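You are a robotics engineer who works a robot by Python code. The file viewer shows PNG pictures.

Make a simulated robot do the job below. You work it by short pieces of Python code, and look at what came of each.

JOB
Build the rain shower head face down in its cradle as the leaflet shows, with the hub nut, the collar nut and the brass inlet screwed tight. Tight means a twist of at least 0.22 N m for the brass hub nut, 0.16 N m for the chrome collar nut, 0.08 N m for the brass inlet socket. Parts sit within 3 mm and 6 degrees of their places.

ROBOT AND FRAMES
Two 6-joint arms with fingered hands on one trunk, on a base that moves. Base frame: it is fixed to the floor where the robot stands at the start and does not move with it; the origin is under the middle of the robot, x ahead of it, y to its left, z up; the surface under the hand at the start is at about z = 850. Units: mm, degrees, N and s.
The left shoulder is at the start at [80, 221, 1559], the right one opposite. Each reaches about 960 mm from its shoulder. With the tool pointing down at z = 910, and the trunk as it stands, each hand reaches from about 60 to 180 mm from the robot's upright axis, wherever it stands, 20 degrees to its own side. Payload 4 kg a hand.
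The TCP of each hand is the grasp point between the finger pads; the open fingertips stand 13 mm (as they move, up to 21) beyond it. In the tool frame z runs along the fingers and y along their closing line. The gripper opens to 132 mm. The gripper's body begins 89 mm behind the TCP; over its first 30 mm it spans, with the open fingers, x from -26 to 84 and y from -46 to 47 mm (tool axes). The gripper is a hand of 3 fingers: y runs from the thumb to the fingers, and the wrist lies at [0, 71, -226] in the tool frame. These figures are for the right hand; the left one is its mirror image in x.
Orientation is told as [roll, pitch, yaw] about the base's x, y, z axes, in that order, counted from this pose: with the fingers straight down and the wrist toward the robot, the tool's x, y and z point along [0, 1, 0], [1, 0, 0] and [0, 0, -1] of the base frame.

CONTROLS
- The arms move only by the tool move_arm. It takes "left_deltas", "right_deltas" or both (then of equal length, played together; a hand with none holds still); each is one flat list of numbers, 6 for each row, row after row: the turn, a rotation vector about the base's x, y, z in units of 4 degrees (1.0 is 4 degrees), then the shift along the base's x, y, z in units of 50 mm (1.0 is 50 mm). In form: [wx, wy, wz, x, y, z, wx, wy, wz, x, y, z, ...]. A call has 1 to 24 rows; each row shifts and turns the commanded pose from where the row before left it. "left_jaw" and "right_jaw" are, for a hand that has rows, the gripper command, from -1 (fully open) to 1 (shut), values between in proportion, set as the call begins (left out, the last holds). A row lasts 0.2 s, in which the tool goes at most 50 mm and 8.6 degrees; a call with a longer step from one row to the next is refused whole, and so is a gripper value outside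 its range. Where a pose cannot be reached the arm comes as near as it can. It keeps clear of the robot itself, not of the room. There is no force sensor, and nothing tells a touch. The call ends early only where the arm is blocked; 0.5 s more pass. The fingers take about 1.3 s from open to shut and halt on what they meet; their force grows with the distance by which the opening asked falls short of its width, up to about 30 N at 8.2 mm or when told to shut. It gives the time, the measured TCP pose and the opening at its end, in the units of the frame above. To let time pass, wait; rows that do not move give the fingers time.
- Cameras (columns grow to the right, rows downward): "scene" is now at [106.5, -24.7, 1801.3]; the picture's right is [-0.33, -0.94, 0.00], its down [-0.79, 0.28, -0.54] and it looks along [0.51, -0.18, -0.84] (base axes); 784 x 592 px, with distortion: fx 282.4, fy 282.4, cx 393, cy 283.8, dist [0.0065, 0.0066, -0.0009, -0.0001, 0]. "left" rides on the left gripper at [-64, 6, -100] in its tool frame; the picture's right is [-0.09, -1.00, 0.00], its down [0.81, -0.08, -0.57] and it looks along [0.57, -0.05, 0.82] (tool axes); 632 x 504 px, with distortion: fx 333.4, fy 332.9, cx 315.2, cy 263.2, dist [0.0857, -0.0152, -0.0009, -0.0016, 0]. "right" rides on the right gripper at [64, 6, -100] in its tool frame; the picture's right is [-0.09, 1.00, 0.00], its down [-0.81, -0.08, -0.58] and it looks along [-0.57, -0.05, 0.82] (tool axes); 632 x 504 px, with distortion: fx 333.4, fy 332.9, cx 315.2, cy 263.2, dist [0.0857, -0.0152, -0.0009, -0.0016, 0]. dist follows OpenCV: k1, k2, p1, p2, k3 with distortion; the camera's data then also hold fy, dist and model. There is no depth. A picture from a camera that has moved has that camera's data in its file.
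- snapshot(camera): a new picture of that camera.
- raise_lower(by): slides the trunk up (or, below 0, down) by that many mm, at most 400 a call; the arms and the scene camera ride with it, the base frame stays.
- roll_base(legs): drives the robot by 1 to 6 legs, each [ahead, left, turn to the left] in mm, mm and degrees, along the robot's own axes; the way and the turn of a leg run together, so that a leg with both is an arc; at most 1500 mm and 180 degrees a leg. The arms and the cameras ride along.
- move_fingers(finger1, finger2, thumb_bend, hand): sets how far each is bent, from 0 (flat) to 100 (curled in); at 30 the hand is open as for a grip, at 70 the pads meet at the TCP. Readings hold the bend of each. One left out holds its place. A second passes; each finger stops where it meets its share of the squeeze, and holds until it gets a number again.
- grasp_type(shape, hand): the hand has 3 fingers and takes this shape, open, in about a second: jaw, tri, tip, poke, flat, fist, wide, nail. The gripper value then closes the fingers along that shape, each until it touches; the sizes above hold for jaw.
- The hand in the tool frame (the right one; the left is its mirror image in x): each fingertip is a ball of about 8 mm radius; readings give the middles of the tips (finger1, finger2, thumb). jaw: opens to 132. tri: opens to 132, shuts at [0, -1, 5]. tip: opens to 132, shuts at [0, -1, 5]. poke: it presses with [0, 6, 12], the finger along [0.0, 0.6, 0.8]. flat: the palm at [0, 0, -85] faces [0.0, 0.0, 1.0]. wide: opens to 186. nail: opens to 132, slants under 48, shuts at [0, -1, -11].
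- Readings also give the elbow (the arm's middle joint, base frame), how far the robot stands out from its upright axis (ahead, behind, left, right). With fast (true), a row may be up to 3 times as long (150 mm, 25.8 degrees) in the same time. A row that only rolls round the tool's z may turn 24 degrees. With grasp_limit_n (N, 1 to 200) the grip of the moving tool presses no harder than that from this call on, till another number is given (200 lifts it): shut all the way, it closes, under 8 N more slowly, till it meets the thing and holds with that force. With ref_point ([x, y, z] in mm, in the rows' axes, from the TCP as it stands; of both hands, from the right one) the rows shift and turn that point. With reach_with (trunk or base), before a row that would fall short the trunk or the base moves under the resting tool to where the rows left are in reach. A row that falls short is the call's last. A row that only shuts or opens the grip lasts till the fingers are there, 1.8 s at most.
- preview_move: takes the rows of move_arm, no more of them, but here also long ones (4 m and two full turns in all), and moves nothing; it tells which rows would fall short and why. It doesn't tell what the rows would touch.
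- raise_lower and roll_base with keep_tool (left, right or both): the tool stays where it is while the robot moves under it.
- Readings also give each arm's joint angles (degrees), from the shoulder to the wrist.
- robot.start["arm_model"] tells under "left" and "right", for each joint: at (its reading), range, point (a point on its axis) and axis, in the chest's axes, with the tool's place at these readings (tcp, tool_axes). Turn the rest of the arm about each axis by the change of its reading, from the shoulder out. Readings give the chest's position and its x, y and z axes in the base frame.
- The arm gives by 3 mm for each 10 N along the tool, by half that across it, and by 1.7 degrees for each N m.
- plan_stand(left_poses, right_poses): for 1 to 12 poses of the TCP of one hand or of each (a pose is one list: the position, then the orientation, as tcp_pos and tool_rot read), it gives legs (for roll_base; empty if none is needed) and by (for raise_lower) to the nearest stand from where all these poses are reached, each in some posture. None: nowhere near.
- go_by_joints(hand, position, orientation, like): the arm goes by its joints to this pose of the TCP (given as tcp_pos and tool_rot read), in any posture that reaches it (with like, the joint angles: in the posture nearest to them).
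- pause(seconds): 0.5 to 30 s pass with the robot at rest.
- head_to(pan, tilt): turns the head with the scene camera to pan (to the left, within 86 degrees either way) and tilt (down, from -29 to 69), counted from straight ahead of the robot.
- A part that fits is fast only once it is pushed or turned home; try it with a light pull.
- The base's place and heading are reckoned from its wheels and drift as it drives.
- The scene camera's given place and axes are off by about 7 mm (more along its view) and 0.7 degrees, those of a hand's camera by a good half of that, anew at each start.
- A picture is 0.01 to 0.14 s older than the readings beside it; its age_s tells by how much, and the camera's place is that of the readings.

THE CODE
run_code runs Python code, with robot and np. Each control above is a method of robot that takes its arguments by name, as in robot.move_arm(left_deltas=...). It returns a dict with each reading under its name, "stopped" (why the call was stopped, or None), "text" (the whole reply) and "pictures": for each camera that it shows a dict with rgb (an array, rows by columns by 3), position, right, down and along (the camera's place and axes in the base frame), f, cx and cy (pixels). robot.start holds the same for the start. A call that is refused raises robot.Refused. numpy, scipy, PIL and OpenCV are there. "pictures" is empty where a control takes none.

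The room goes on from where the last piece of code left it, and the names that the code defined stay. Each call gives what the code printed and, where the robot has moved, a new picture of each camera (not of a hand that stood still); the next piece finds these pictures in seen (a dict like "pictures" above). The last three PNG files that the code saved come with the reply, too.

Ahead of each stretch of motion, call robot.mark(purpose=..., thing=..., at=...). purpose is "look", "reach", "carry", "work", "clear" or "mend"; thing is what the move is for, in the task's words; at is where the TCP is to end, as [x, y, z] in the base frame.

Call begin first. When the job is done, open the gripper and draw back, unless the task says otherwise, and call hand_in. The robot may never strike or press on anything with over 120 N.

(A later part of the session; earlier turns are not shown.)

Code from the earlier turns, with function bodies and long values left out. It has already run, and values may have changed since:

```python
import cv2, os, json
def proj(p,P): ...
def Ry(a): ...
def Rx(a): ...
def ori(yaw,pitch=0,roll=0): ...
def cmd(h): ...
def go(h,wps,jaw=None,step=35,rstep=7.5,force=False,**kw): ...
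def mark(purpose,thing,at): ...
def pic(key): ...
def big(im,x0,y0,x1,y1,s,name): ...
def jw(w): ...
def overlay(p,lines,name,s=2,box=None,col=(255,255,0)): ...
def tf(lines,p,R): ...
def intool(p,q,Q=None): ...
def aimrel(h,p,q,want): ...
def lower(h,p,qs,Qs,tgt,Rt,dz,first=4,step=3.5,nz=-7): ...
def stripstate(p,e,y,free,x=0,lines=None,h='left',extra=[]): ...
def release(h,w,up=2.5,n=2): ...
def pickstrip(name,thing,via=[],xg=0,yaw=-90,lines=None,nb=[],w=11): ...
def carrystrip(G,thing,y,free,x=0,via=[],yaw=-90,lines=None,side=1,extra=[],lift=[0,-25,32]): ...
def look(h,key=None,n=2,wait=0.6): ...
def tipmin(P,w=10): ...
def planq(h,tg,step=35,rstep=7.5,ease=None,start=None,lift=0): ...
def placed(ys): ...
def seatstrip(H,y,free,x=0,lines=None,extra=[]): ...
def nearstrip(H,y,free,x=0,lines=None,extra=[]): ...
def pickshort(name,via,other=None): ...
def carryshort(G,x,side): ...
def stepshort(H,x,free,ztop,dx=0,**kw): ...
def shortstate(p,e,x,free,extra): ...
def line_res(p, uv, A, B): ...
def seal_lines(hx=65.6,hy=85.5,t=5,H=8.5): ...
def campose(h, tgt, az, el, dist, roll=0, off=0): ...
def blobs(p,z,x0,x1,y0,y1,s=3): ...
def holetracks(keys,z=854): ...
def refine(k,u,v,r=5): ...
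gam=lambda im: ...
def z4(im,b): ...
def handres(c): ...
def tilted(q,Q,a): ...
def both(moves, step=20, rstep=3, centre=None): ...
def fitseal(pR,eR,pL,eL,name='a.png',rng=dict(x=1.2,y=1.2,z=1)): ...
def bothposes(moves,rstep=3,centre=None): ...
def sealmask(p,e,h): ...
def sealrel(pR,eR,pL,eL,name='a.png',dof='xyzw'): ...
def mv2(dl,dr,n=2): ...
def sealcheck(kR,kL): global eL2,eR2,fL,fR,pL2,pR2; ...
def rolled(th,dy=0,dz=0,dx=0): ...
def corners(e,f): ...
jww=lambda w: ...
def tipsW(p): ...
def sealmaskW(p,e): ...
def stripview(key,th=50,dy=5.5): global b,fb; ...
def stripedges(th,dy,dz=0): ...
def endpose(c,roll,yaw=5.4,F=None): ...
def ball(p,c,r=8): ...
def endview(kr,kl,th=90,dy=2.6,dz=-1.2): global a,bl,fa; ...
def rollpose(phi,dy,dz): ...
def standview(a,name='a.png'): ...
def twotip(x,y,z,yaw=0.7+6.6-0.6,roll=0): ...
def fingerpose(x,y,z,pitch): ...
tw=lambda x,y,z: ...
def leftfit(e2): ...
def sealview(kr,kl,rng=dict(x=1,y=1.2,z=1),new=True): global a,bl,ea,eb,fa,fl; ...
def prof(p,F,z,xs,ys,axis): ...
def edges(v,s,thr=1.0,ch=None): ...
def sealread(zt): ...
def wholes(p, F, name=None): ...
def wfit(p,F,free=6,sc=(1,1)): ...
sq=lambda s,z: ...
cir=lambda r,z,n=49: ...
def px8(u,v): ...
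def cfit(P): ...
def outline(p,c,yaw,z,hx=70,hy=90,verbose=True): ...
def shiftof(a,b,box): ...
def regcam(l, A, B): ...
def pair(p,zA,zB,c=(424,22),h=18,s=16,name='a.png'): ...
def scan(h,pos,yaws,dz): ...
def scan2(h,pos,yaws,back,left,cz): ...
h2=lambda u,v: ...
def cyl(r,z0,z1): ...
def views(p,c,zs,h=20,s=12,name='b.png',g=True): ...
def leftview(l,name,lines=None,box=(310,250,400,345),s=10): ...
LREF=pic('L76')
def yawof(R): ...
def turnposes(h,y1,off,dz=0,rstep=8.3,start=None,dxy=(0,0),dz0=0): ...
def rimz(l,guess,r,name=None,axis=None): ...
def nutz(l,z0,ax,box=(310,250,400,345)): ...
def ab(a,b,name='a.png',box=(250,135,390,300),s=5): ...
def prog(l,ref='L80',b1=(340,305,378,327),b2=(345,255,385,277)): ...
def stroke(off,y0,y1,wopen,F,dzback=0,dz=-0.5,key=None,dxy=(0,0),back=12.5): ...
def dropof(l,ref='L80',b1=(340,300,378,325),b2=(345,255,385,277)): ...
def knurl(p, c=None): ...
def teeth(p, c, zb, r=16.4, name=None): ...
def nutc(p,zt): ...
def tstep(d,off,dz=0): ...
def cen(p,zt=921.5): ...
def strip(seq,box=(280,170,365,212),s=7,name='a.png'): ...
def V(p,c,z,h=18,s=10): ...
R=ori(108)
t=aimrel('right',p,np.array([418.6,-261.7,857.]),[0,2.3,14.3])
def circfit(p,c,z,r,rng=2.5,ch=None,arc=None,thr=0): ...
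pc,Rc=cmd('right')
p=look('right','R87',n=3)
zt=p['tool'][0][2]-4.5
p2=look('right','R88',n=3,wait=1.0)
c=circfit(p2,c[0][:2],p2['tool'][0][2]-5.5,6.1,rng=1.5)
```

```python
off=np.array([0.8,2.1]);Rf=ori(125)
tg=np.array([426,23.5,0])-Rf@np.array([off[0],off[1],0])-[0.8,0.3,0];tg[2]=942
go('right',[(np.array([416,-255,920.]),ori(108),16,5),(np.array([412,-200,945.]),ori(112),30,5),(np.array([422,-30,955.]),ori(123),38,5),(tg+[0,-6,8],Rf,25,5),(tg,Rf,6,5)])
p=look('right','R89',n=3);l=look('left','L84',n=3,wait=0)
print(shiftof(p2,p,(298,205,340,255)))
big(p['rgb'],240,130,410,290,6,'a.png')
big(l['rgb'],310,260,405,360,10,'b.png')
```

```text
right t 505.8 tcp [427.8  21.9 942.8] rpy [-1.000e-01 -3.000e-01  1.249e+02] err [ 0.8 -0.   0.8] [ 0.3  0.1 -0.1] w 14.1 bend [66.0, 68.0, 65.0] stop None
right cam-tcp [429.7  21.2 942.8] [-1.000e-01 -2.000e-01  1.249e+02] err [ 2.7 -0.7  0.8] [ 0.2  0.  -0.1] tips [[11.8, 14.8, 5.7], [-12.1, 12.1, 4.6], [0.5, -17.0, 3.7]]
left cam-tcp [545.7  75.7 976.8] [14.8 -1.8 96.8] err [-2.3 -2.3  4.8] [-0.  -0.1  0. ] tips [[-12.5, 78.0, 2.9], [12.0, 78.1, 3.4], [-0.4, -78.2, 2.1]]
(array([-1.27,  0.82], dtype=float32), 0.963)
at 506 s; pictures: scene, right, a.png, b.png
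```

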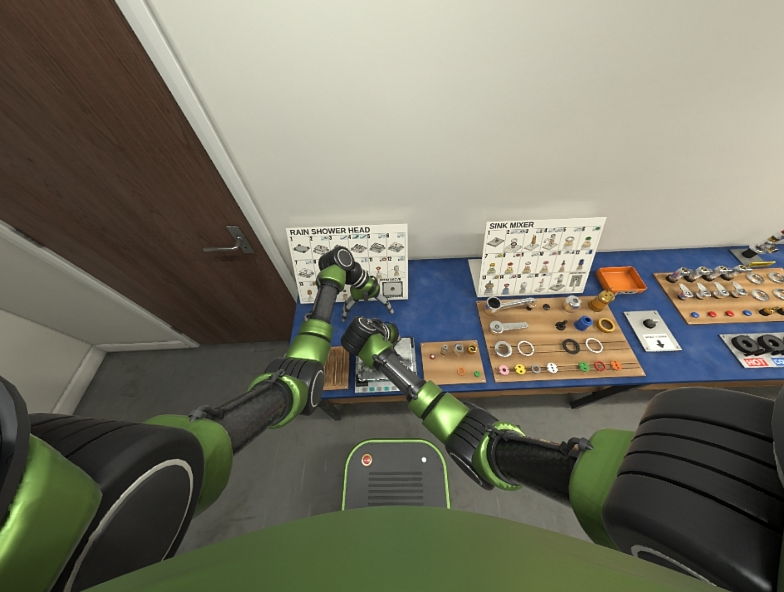

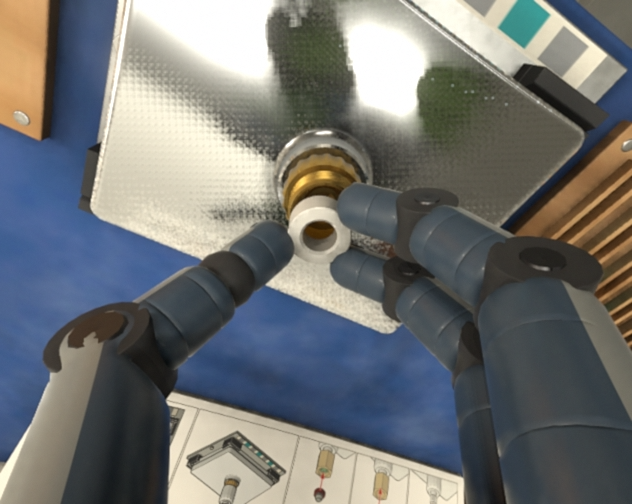

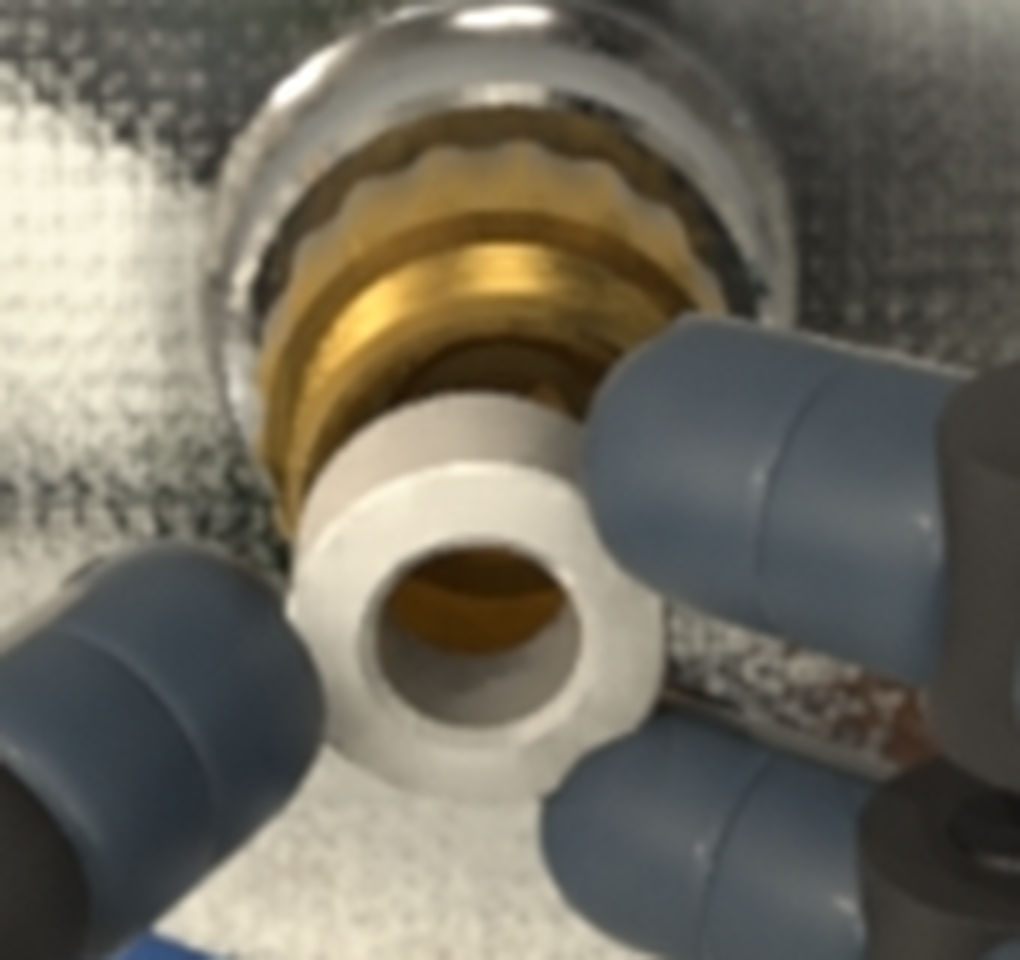

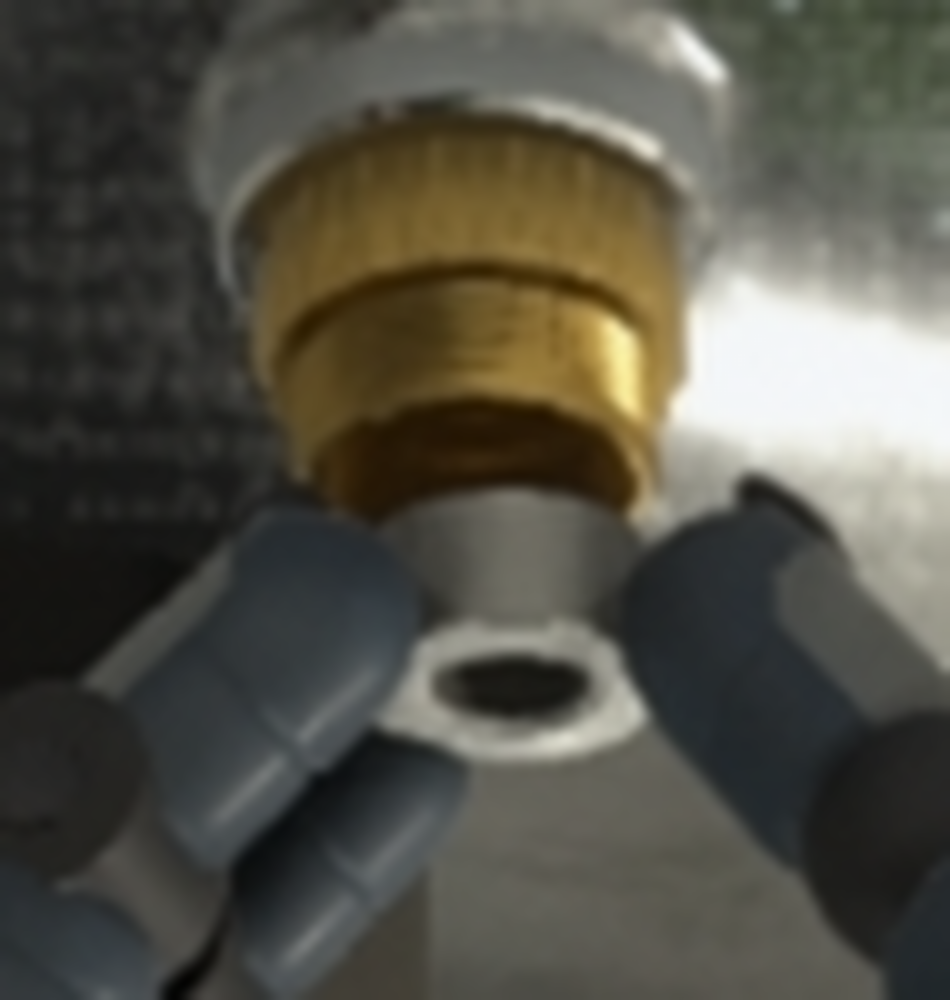

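```python
from scipy.optimize import least_squares
def clickfit(obs,c0,free='xyz',tilt=False):
    # obs: (pic,(x0,y0,s),[(u,v)...],r,h) points clicked on a circle of radius r at height h above the origin; r=0 -> centre
    def unpack(x):
        c=np.array(c0,float);k=0
        for i,a in enumerate('xyz'):
            if a in free: c[i]=x[k];k+=1
        R=Rx(x[k])@Ry(x[k+1]) if tilt else np.eye(3)
        return c,R
    A=np.linspace(0,2*np.pi,721)
    def res(x):
        c,R=unpack(x);out=[]
        for p,(x0,y0,s),pts,r,h in obs:
            U=proj(p,c+np.c_[r*np.cos(A),r*np.sin(A),np.full(len(A),h)]@R.T)
            for u,v in pts:
                q=np.array([x0+(u+.5)/s-.5,y0+(v+.5)/s-.5])
                if r==0: out+=list(U[0]-q);continue
                i=np.argmin(((U[:-1]-q)**2).sum(1));t=U[i+1]-U[i-1 if i else -2];t/=np.linalg.norm(t)
                out.append(t[0]*(q-U[i])[1]-t[1]*(q-U[i])[0])
        if tilt: out+=list(np.array(x[-2:])*0.02)
        return np.array(out)
    x0=[c0[i] for i,a in enumerate('xyz') if a in free]+([0,0] if tilt else [])
    r=least_squares(res,x0,diff_step=None,x_scale=1,method='trf',jac='3-point')
    c,R=unpack(r.x);return c.round(2),(np.round(r.x[-2:],1) if tilt else None),np.round(r.fun,1)
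BR=(240,130,6);BL=(310,260,10)
nutobs=[(p,BR,[(497,338),(400,375),(590,362),(320,460)],11.8,0),(p,BR,[(497,211),(350,270),(640,255),(268,420)],16.0,-9),
        (l,BL,[(480,400),(380,420),(580,422),(315,485),(643,490)],11.8,0)]
N=clickfit(nutobs,[426,23,921.5]);print('nut',N)
sobs=[(p,BR,[(478,393),(380,415),(310,490),(570,415)],11.15,0),(p,BR,[(478,462),(340,515),(290,610),(665,630),(490,805),(380,780)],11.15,10),
      (l,BL,[(510,487),(400,515),(610,515)],11.15,0),(l,BL,[(510,762),(410,735),(620,740),(510,620)],11.15,10),(l,BL,[(513,685)],0,10),(p,BR,[(478,634)],0,10)]
S=clickfit(sobs,[426,23,927],tilt=True);print('seat',S,S[0]-N[0])
```

```text
nut (array([427.18,  23.45, 921.62]), None, array([-0.1, -1.7, -0.3, -0.1,  1.2, -0.7,  1.2, -1.6,  0.5, -0.7,  1.5,
       -2.2,  3.6]))
seat (array([428.13,  21.87, 928.45]), array([-0.2, -2.9]), array([-0.2, -0.2, -0.9,  0.5, -0.4, -0.6, -1.2, -0.6,  0.5, -0.5,  0.6,
       -1.5,  1.3,  0.5, -1.4,  1.6, -0.1, -3.6,  0.5, -0.5,  1.1, -0. ,
       -0.1])) [ 0.95 -1.58  6.83]
at 506 s; pictures: none, as the robot has not moved
```

```python
NUT=[cir(16.5,-21),cir(16.0,-9),cir(13.9,-9),cir(13.2,0),cir(12.2,0)]
SEAT=[cir(11.15,0),cir(11.15,10),cir(6.2,10)]
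M=tf(NUT,N[0],np.eye(3))+tf(SEAT,S[0],Rx(-0.2)@Ry(-2.9))+tf([cir(19,-21)],N[0],np.eye(3))
overlay(p,M,'a.png',s=6,box=(240,130,410,290));_=overlay(l,M,'b.png',s=10,box=(310,260,405,360))
```

```text
at 506 s; pictures: a.png, b.png
```

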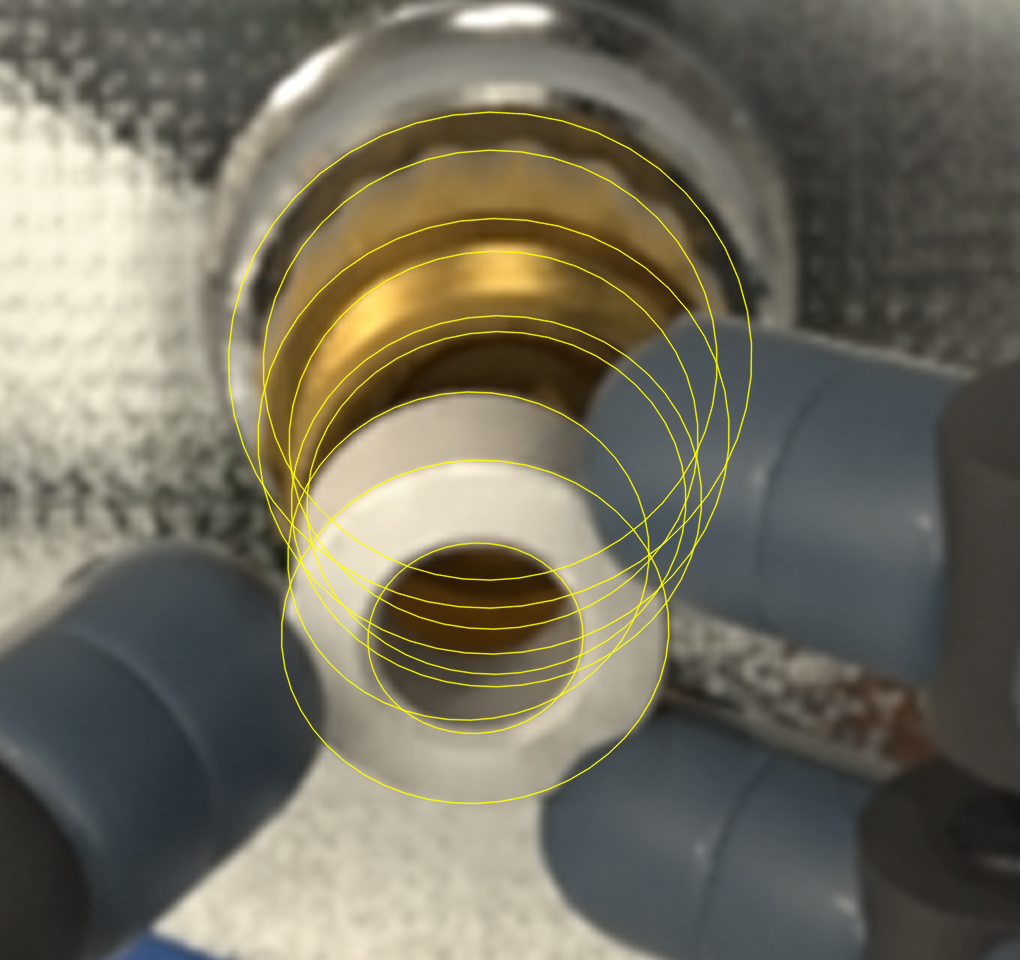

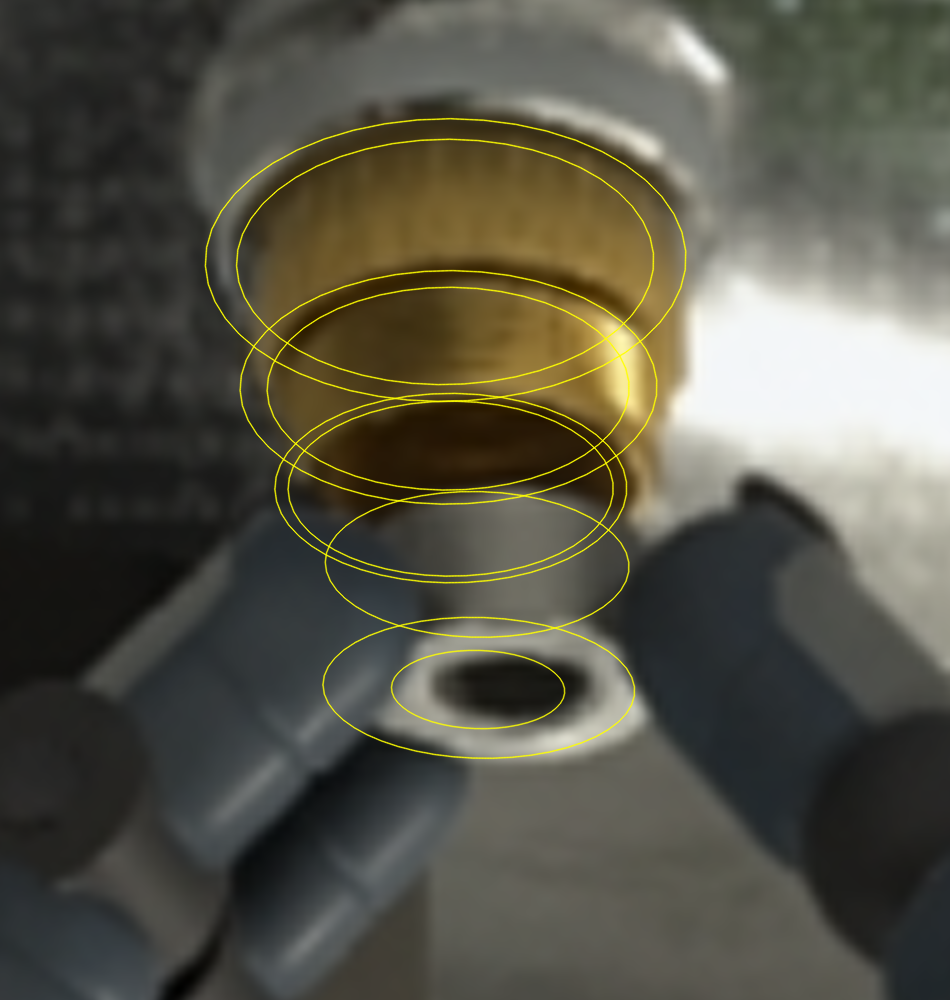

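```python
pc,Rc=cmd('right')
go('right',[(pc+[-0.9,1.9,-3],Rc,3,5),(pc+[-0.9,1.9,-5.5],Rc,3,5)])
p=look('right','R90',n=3);l=look('left','L85',n=3,wait=0)
def LF(l):
    s=shiftof(LREF,l,(235,135,300,170))[0];m=dict(LREF);m['rgb']=l['rgb'];m['cx']=LREF['cx']+float(s[0]);m['cy']=LREF['cy']+float(s[1]);return m
big(p['rgb'],240,130,410,290,6,'a.png')
big(l['rgb'],310,260,405,360,10,'b.png')
```

```text
right t 507.5 tcp [426.9  22.2 937.7] rpy [-1.000e-01 -3.000e-01  1.249e+02] err [ 0.7 -1.6  1.2] [ 0.3  0.1 -0.1] w 14.1 bend [66.0, 68.0, 65.0] stop None
right cam-tcp [428.3  23.8 937.3] [-1.000e-01 -2.000e-01  1.248e+02] err [ 2.1 -0.1  0.8] [ 0.2 -0.  -0.2] tips [[11.8, 14.8, 5.7], [-12.1, 12.1, 4.6], [0.5, -17.0, 3.7]]
left cam-tcp [545.6  75.7 976.8] [14.8 -1.8 96.8] err [-2.4 -2.3  4.8] [-0.  -0.1  0. ] tips [[-12.5, 78.0, 2.9], [12.0, 78.1, 3.4], [-0.4, -78.2, 2.1]]
at 508 s; pictures: scene, right, a.png, b.png
```

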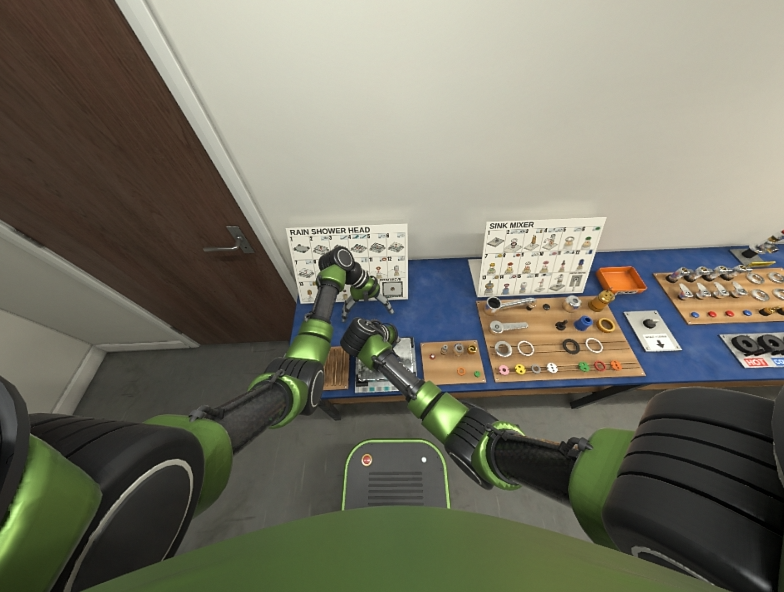

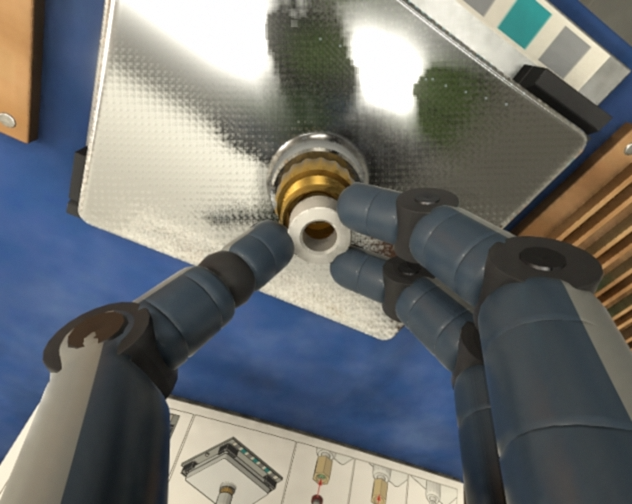

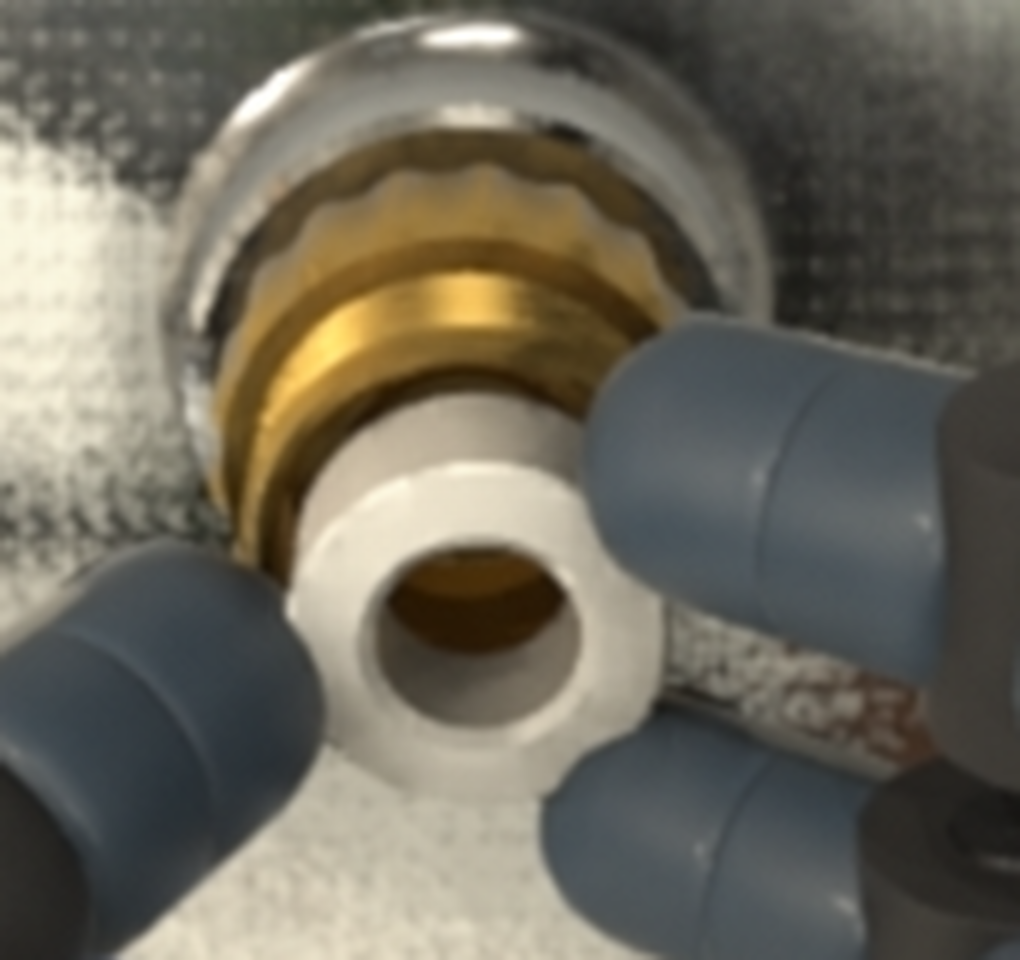

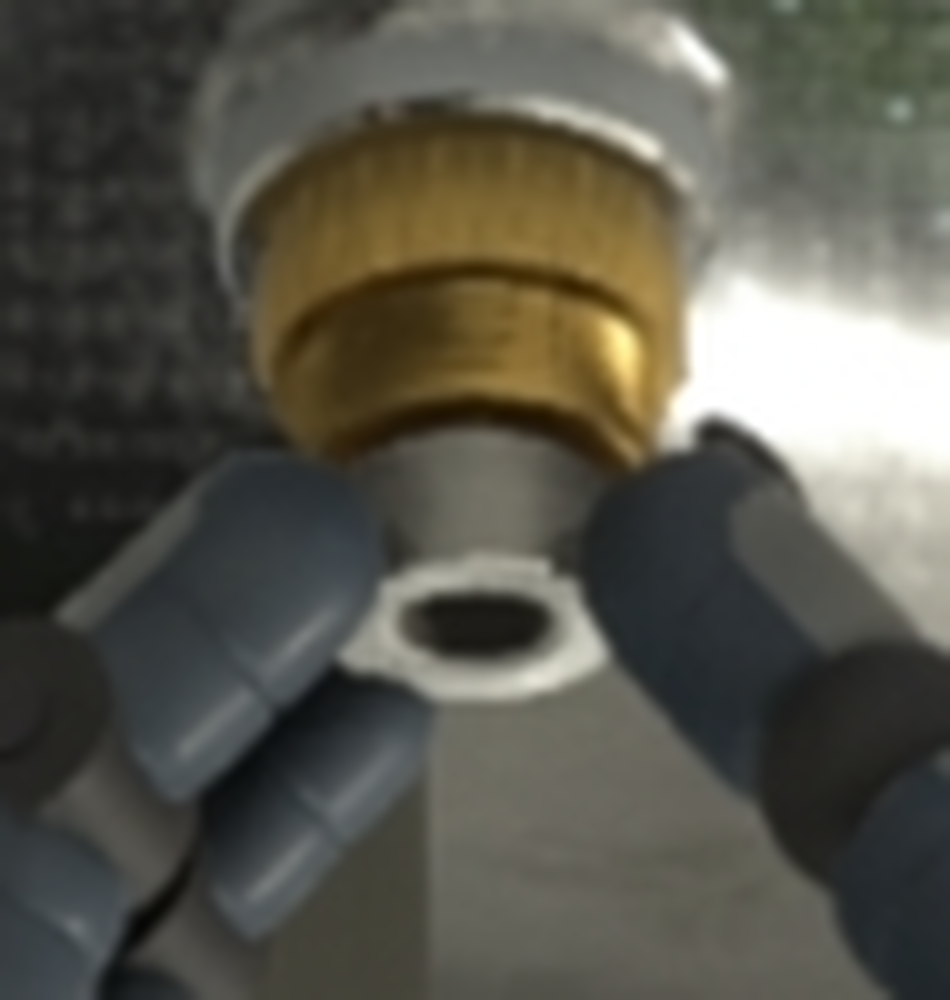

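```python
pc,Rc=cmd('right')
go('right',[(pc+[0.2,-0.3,-6],Rc,2,5)])
p=look('right','R91',n=3);l=look('left','L86',n=3,wait=0)
print(shiftof(pic('R90'),p,(298,205,340,255)))
big(p['rgb'],240,130,410,290,6,'a.png')
big(l['rgb'],310,260,405,360,10,'b.png')
```

```text
right t 509.4 tcp [428.5  24.3 933.1] rpy [ -0.2  -0.4 124.9] err [2.2 0.7 2.6] [ 0.4  0.1 -0.1] w 15.4 bend [66.0, 69.0, 65.0] stop None
right cam-tcp [427.8  24.2 933.3] [ -0.2  -0.3 124.9] err [1.4 0.6 2.8] [ 0.4 -0.  -0.1] tips [[11.8, 14.8, 5.7], [-12.9, 10.8, 3.4], [0.3, -15.5, 4.3]]
left cam-tcp [545.4  75.8 977. ] [14.8 -1.8 96.8] err [-2.6 -2.2  5. ] [-0.  -0.1  0. ] tips [[-12.5, 78.0, 2.9], [12.0, 78.1, 3.4], [-0.4, -78.2, 2.1]]
(array([-0.13,  0.85], dtype=float32), 0.987)
at 510 s; pictures: scene, right, a.png, b.png
```

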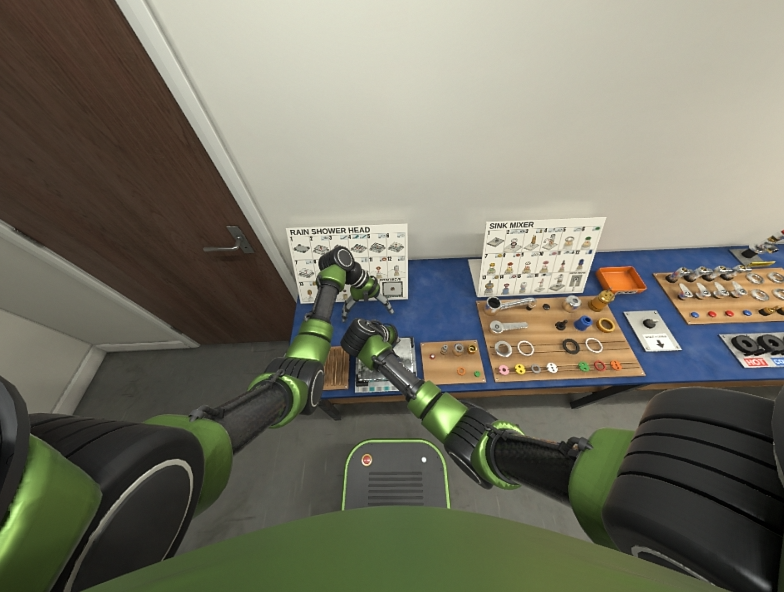

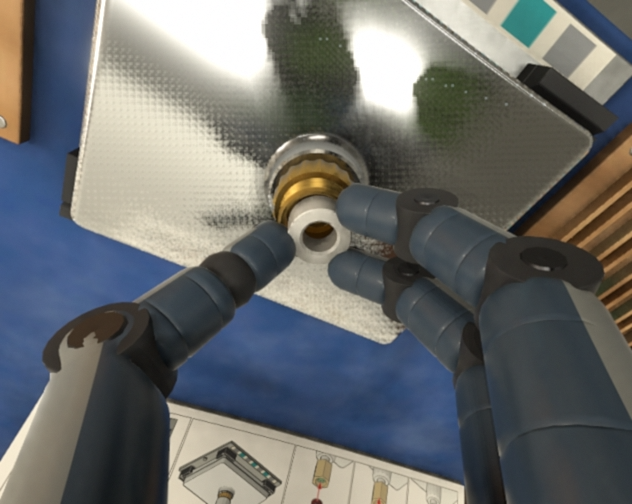

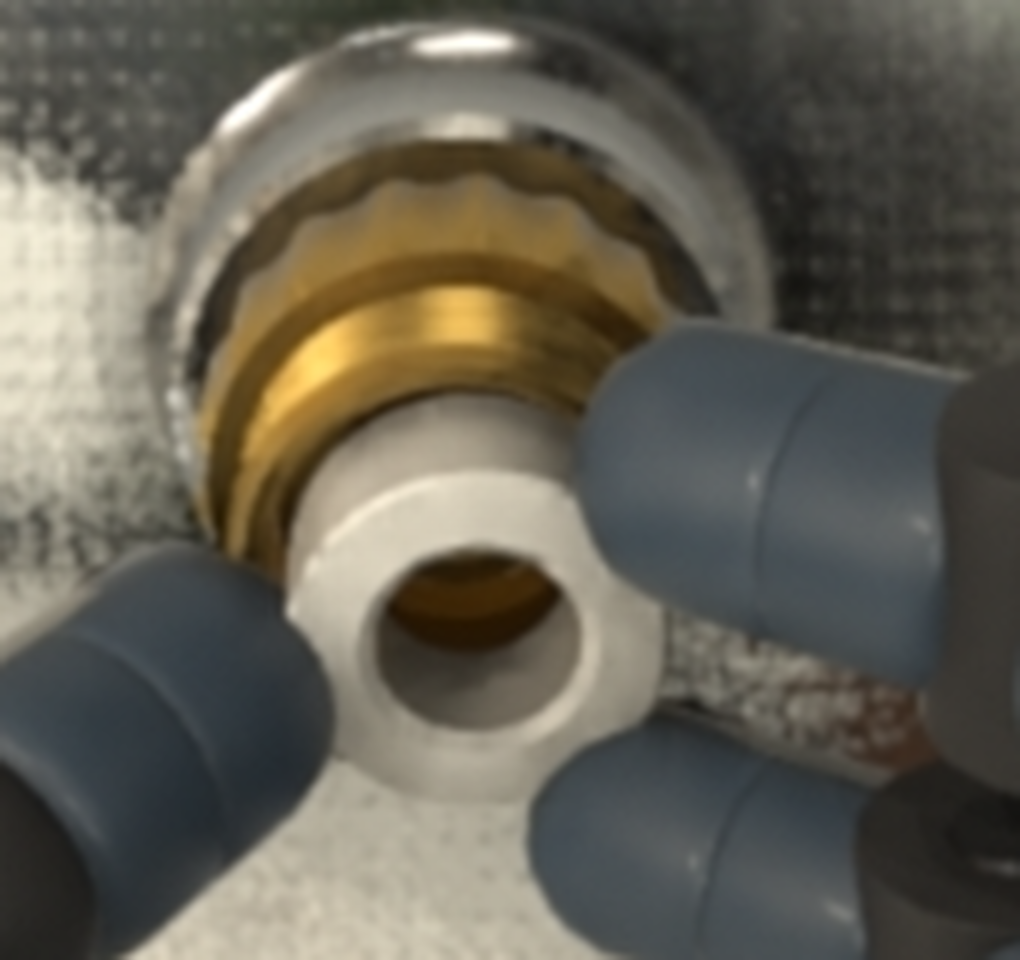

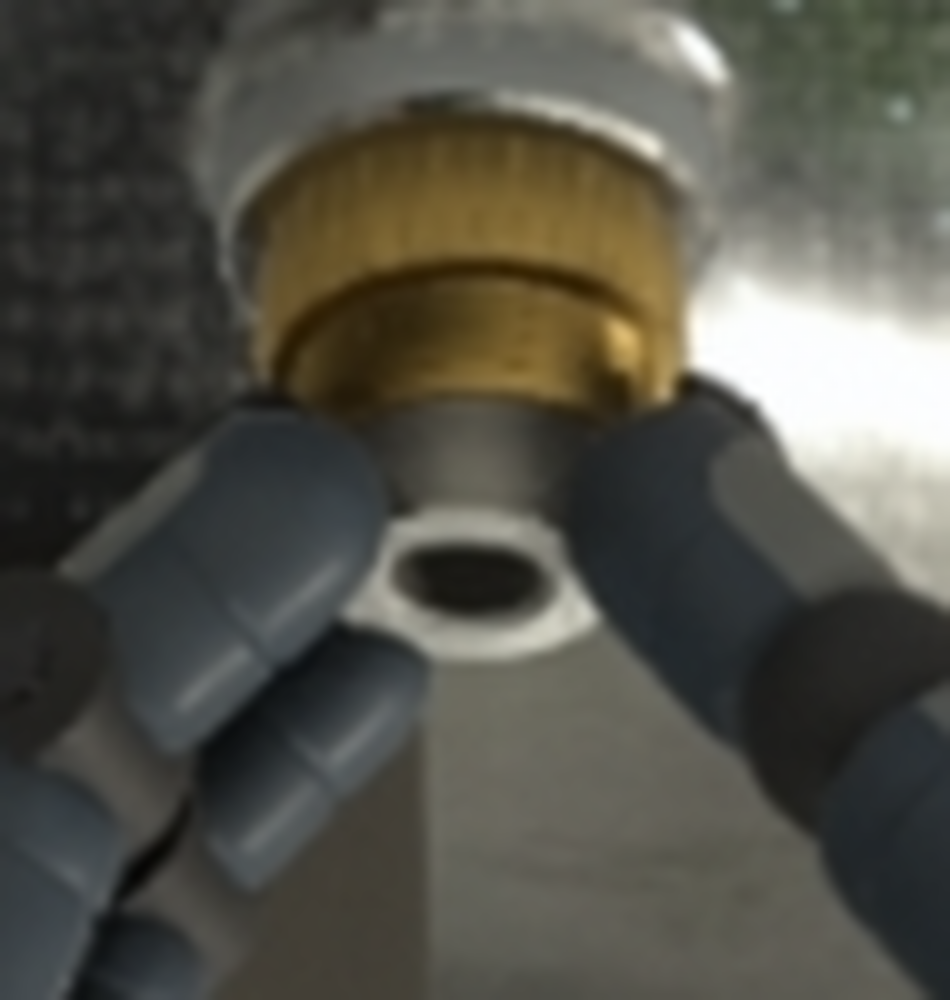

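```python
pc,Rc=cmd('right')
go('right',[(pc+[0.6,-0.9,0.3],Rc,2,5),(pc+[0.6,-0.9,-1.3],Rc,2,5)])
p=look('right','R92',n=3);l=look('left','L87',n=3,wait=0)
print(shiftof(pic('R90'),p,(298,205,340,255)))
big(p['rgb'],240,130,410,290,6,'a.png')
big(l['rgb'],310,260,405,360,10,'b.png')
```

```text
right t 510.6 tcp [429.2  23.5 934.1] rpy [ -0.3  -0.4 125. ] err [2.2 0.9 4.9] [ 0.5 -0.  -0. ] w 15.8 bend [66.0, 69.0, 65.0] stop None
right cam-tcp [428.8  22.9 932.9] [-1.000e-01 -4.000e-01  1.249e+02] err [1.8 0.3 3.7] [ 0.4  0.1 -0.1] tips [[11.8, 15.8, 4.8], [-12.9, 10.8, 3.4], [0.3, -15.5, 4.3]]
left cam-tcp [545.1  75.9 977.1] [14.8 -1.8 96.8] err [-2.9 -2.1  5.1] [-0.  -0.1  0. ] tips [[-12.5, 78.0, 2.9], [12.0, 78.1, 3.4], [-0.4, -78.2, 2.1]]
(array([1.33, 0.6 ], dtype=float32), 0.981)
at 511 s; pictures: scene, a.png, b.png
```

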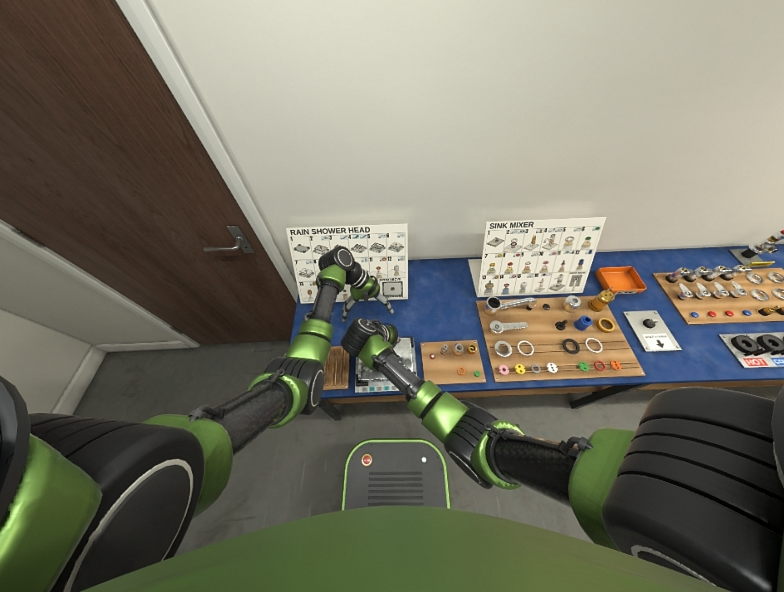

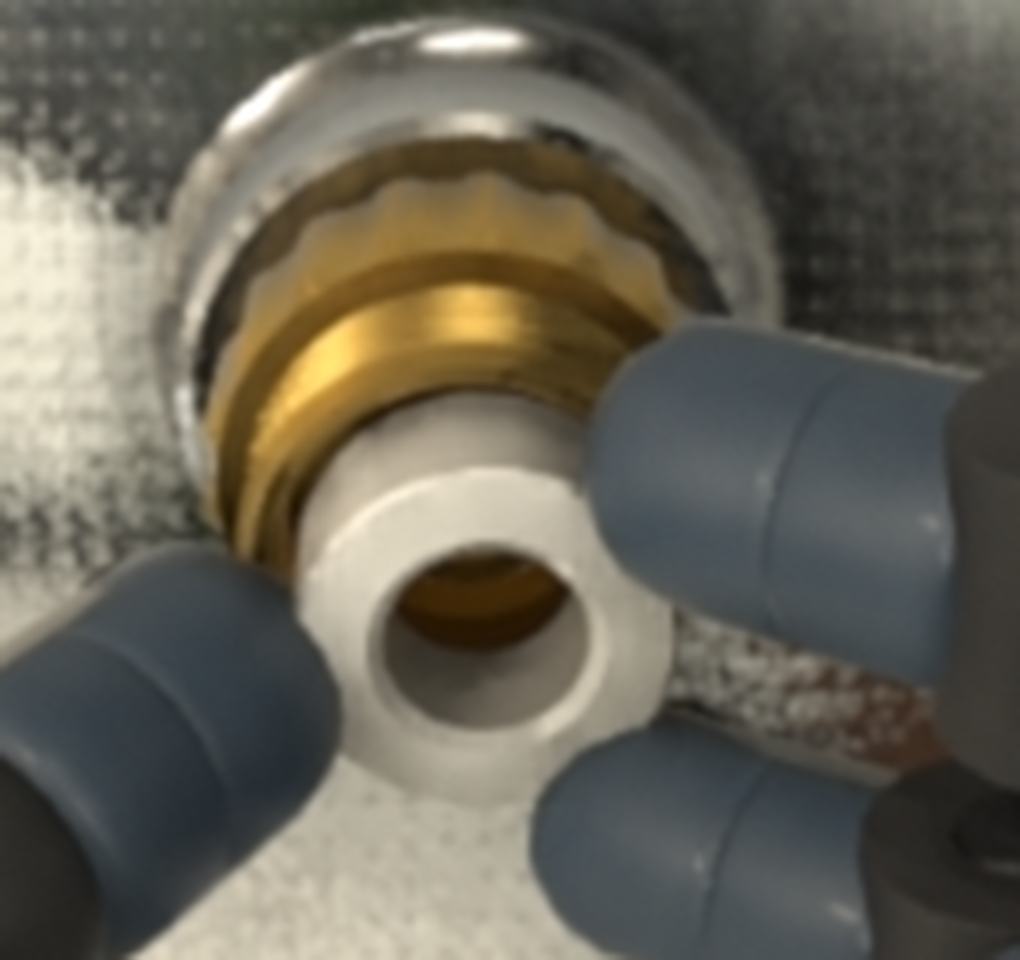

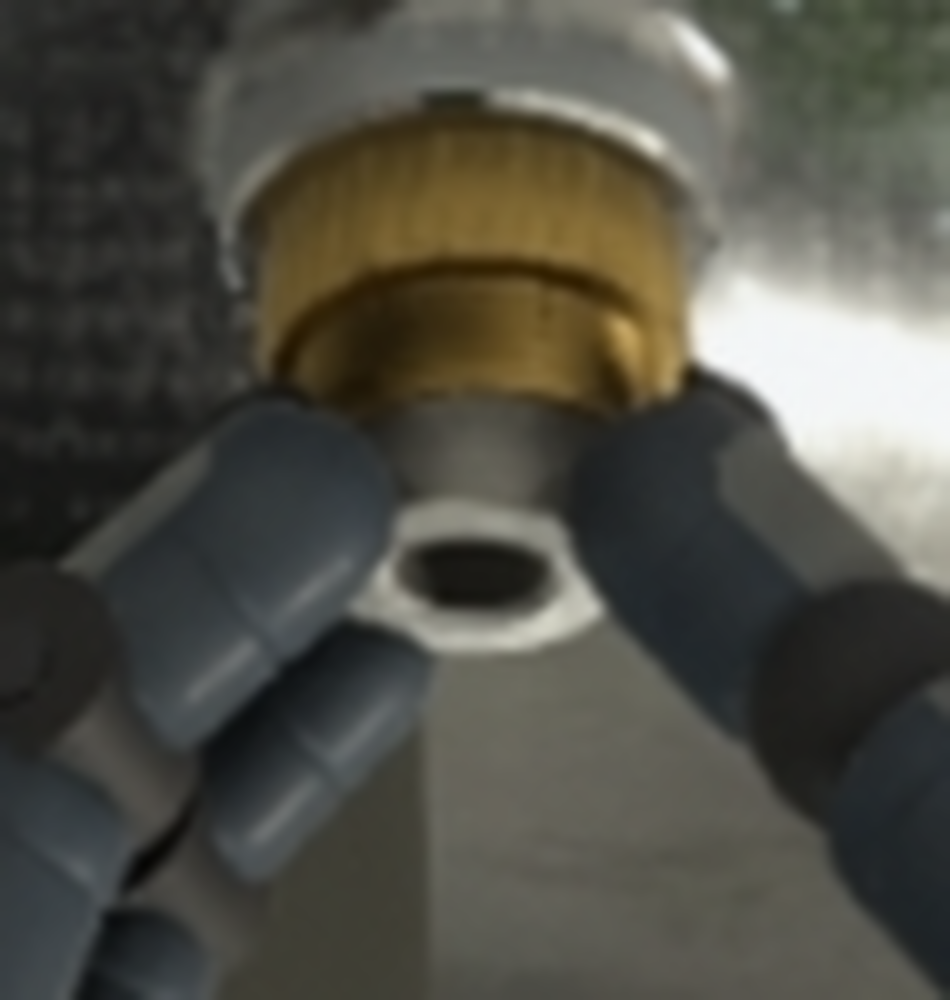

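```python
pc,Rc=cmd('right')
go('right',[(pc+[0,0,4],Rc,4,5),(pc+[1.1,-0.1,4.3],Rc,2,5)])
p=look('right','R93',n=3,wait=0);l=look('left','L88',n=3,wait=0)
print(shiftof(pic('R90'),p,(298,205,340,255)))
big(p['rgb'],240,130,410,290,6,'a.png')
big(l['rgb'],310,260,405,360,10,'b.png')
```

```text
right t 511.8 tcp [429.8  23.3 934.8] rpy [ -0.   -0.4 124.9] err [1.8 0.8 1.3] [ 0.3  0.2 -0.1] w 15.4 bend [65.0, 69.0, 65.0] stop None
right cam-tcp [430.3  22.1 934.2] [ -0.   -0.3 124.9] err [ 2.3 -0.4  0.7] [ 0.3  0.1 -0.1] tips [[11.8, 15.8, 4.8], [-12.0, 10.5, 4.1], [-0.5, -15.2, 4.6]]
left cam-tcp [545.7  75.8 976.9] [14.8 -1.8 96.8] err [-2.3 -2.2  4.9] [-0.  -0.1  0. ] tips [[-12.5, 78.0, 2.9], [12.0, 78.1, 3.4], [-0.4, -78.2, 2.1]]
(array([2.8 , 0.27], dtype=float32), 0.982)
at 512 s; pictures: scene, a.png, b.png
```

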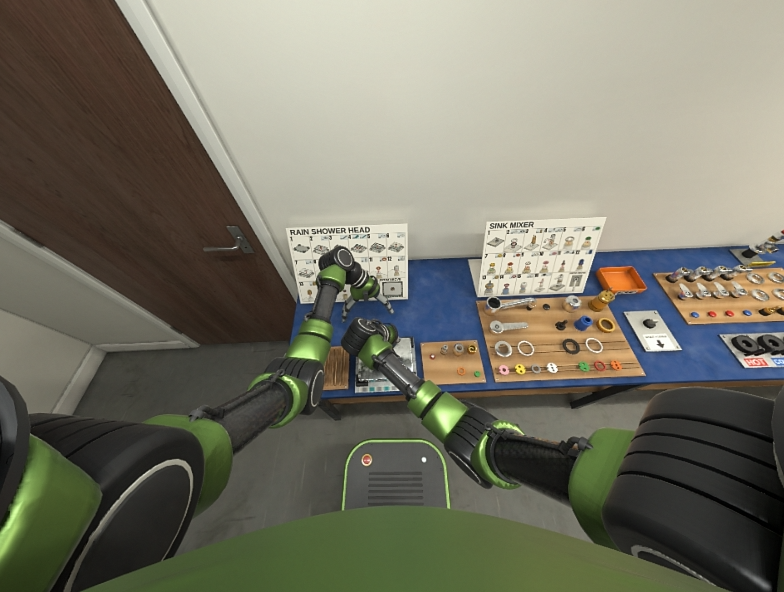

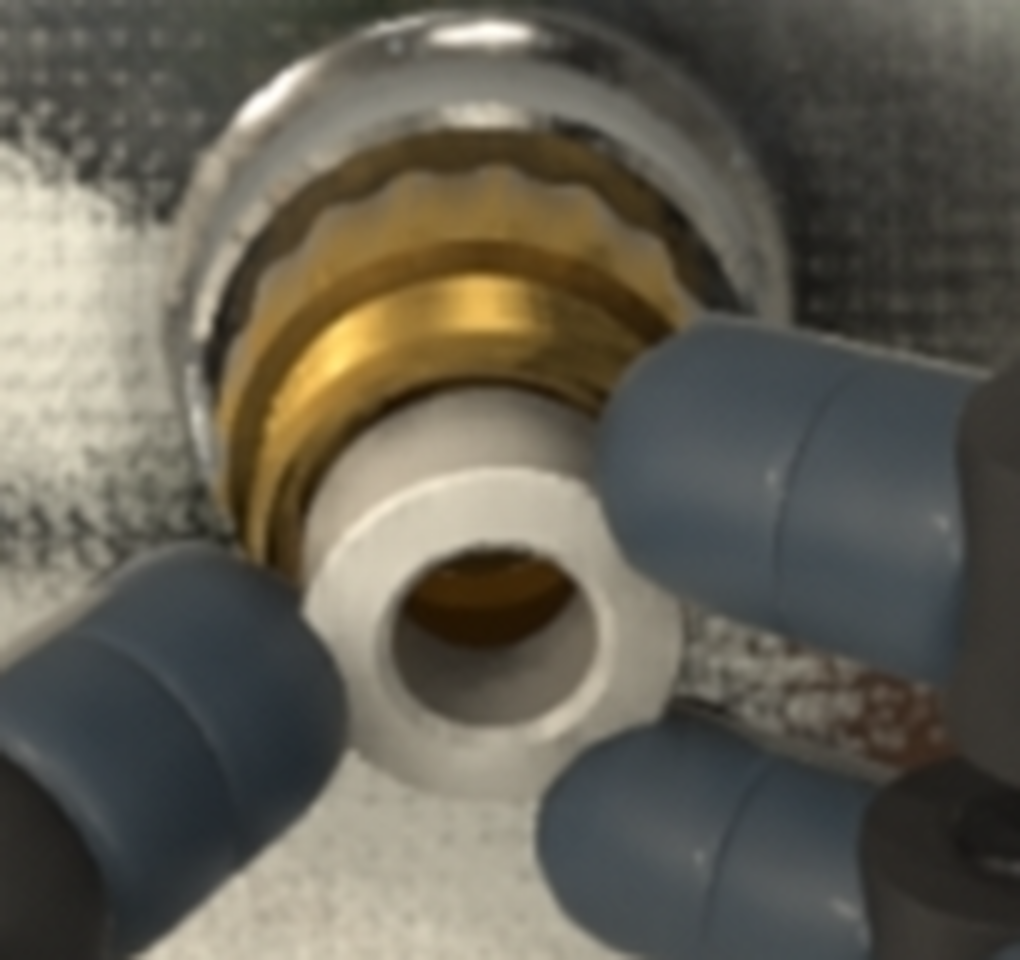

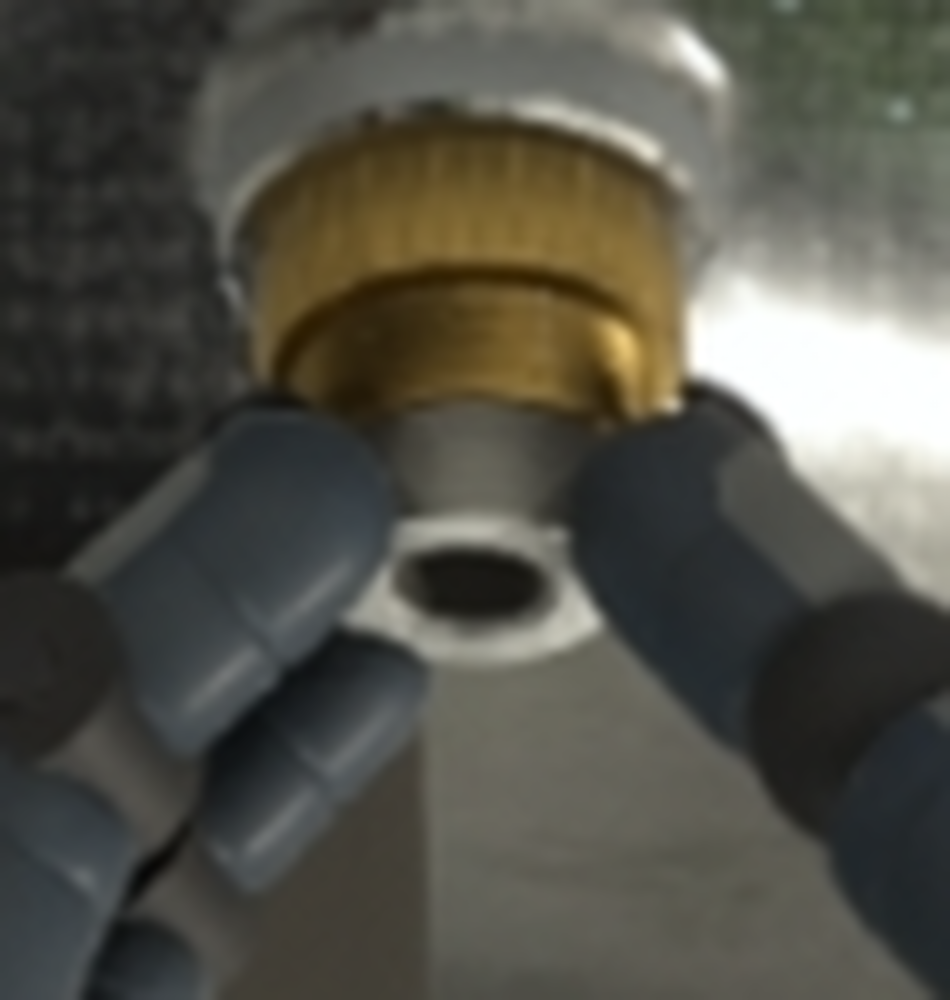

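```python
pc,Rc=cmd('right')
go('right',[(pc+[-0.9,0.5,-1.8],Rc,4,5)])
pc,Rc=cmd('right')
go('right',[(pc,Rc,4,5)],jaw=jww(26))
p=look('right','R94',n=3);l=look('left','L89',n=3,wait=0)
big(p['rgb'],240,130,410,290,6,'a.png')
big(l['rgb'],310,260,405,360,10,'b.png')
```

```text
right t 512.3 tcp [430.   23.6 934.6] rpy [-1.000e-01 -2.000e-01  1.249e+02] err [2.8 0.6 2.9] [ 0.2  0.  -0.1] w 15.3 bend [65.0, 69.0, 66.0] stop None
right t 513.6 tcp [429.8  24.4 933.2] rpy [-1.000e-01 -1.000e-01  1.249e+02] err [2.6 1.4 1.5] [ 0.1 -0.  -0.1] w 26.7 bend [62.0, 63.0, 62.0] stop None
right cam-tcp [430.4  22.1 932.7] [-1.000e-01 -2.000e-01  1.248e+02] err [ 3.3 -1.   1. ] [ 0.2 -0.  -0.2] tips [[12.4, 20.8, 5.0], [-12.4, 20.0, 5.4], [0.0, -21.8, 3.4]]
left cam-tcp [545.6  75.7 976.9] [14.8 -1.8 96.8] err [-2.4 -2.3  4.9] [-0.  -0.1  0. ] tips [[-12.5, 78.0, 2.9], [12.0, 78.1, 3.4], [-0.4, -78.2, 2.1]]
at 514 s; pictures: scene, right, a.png, b.png
```

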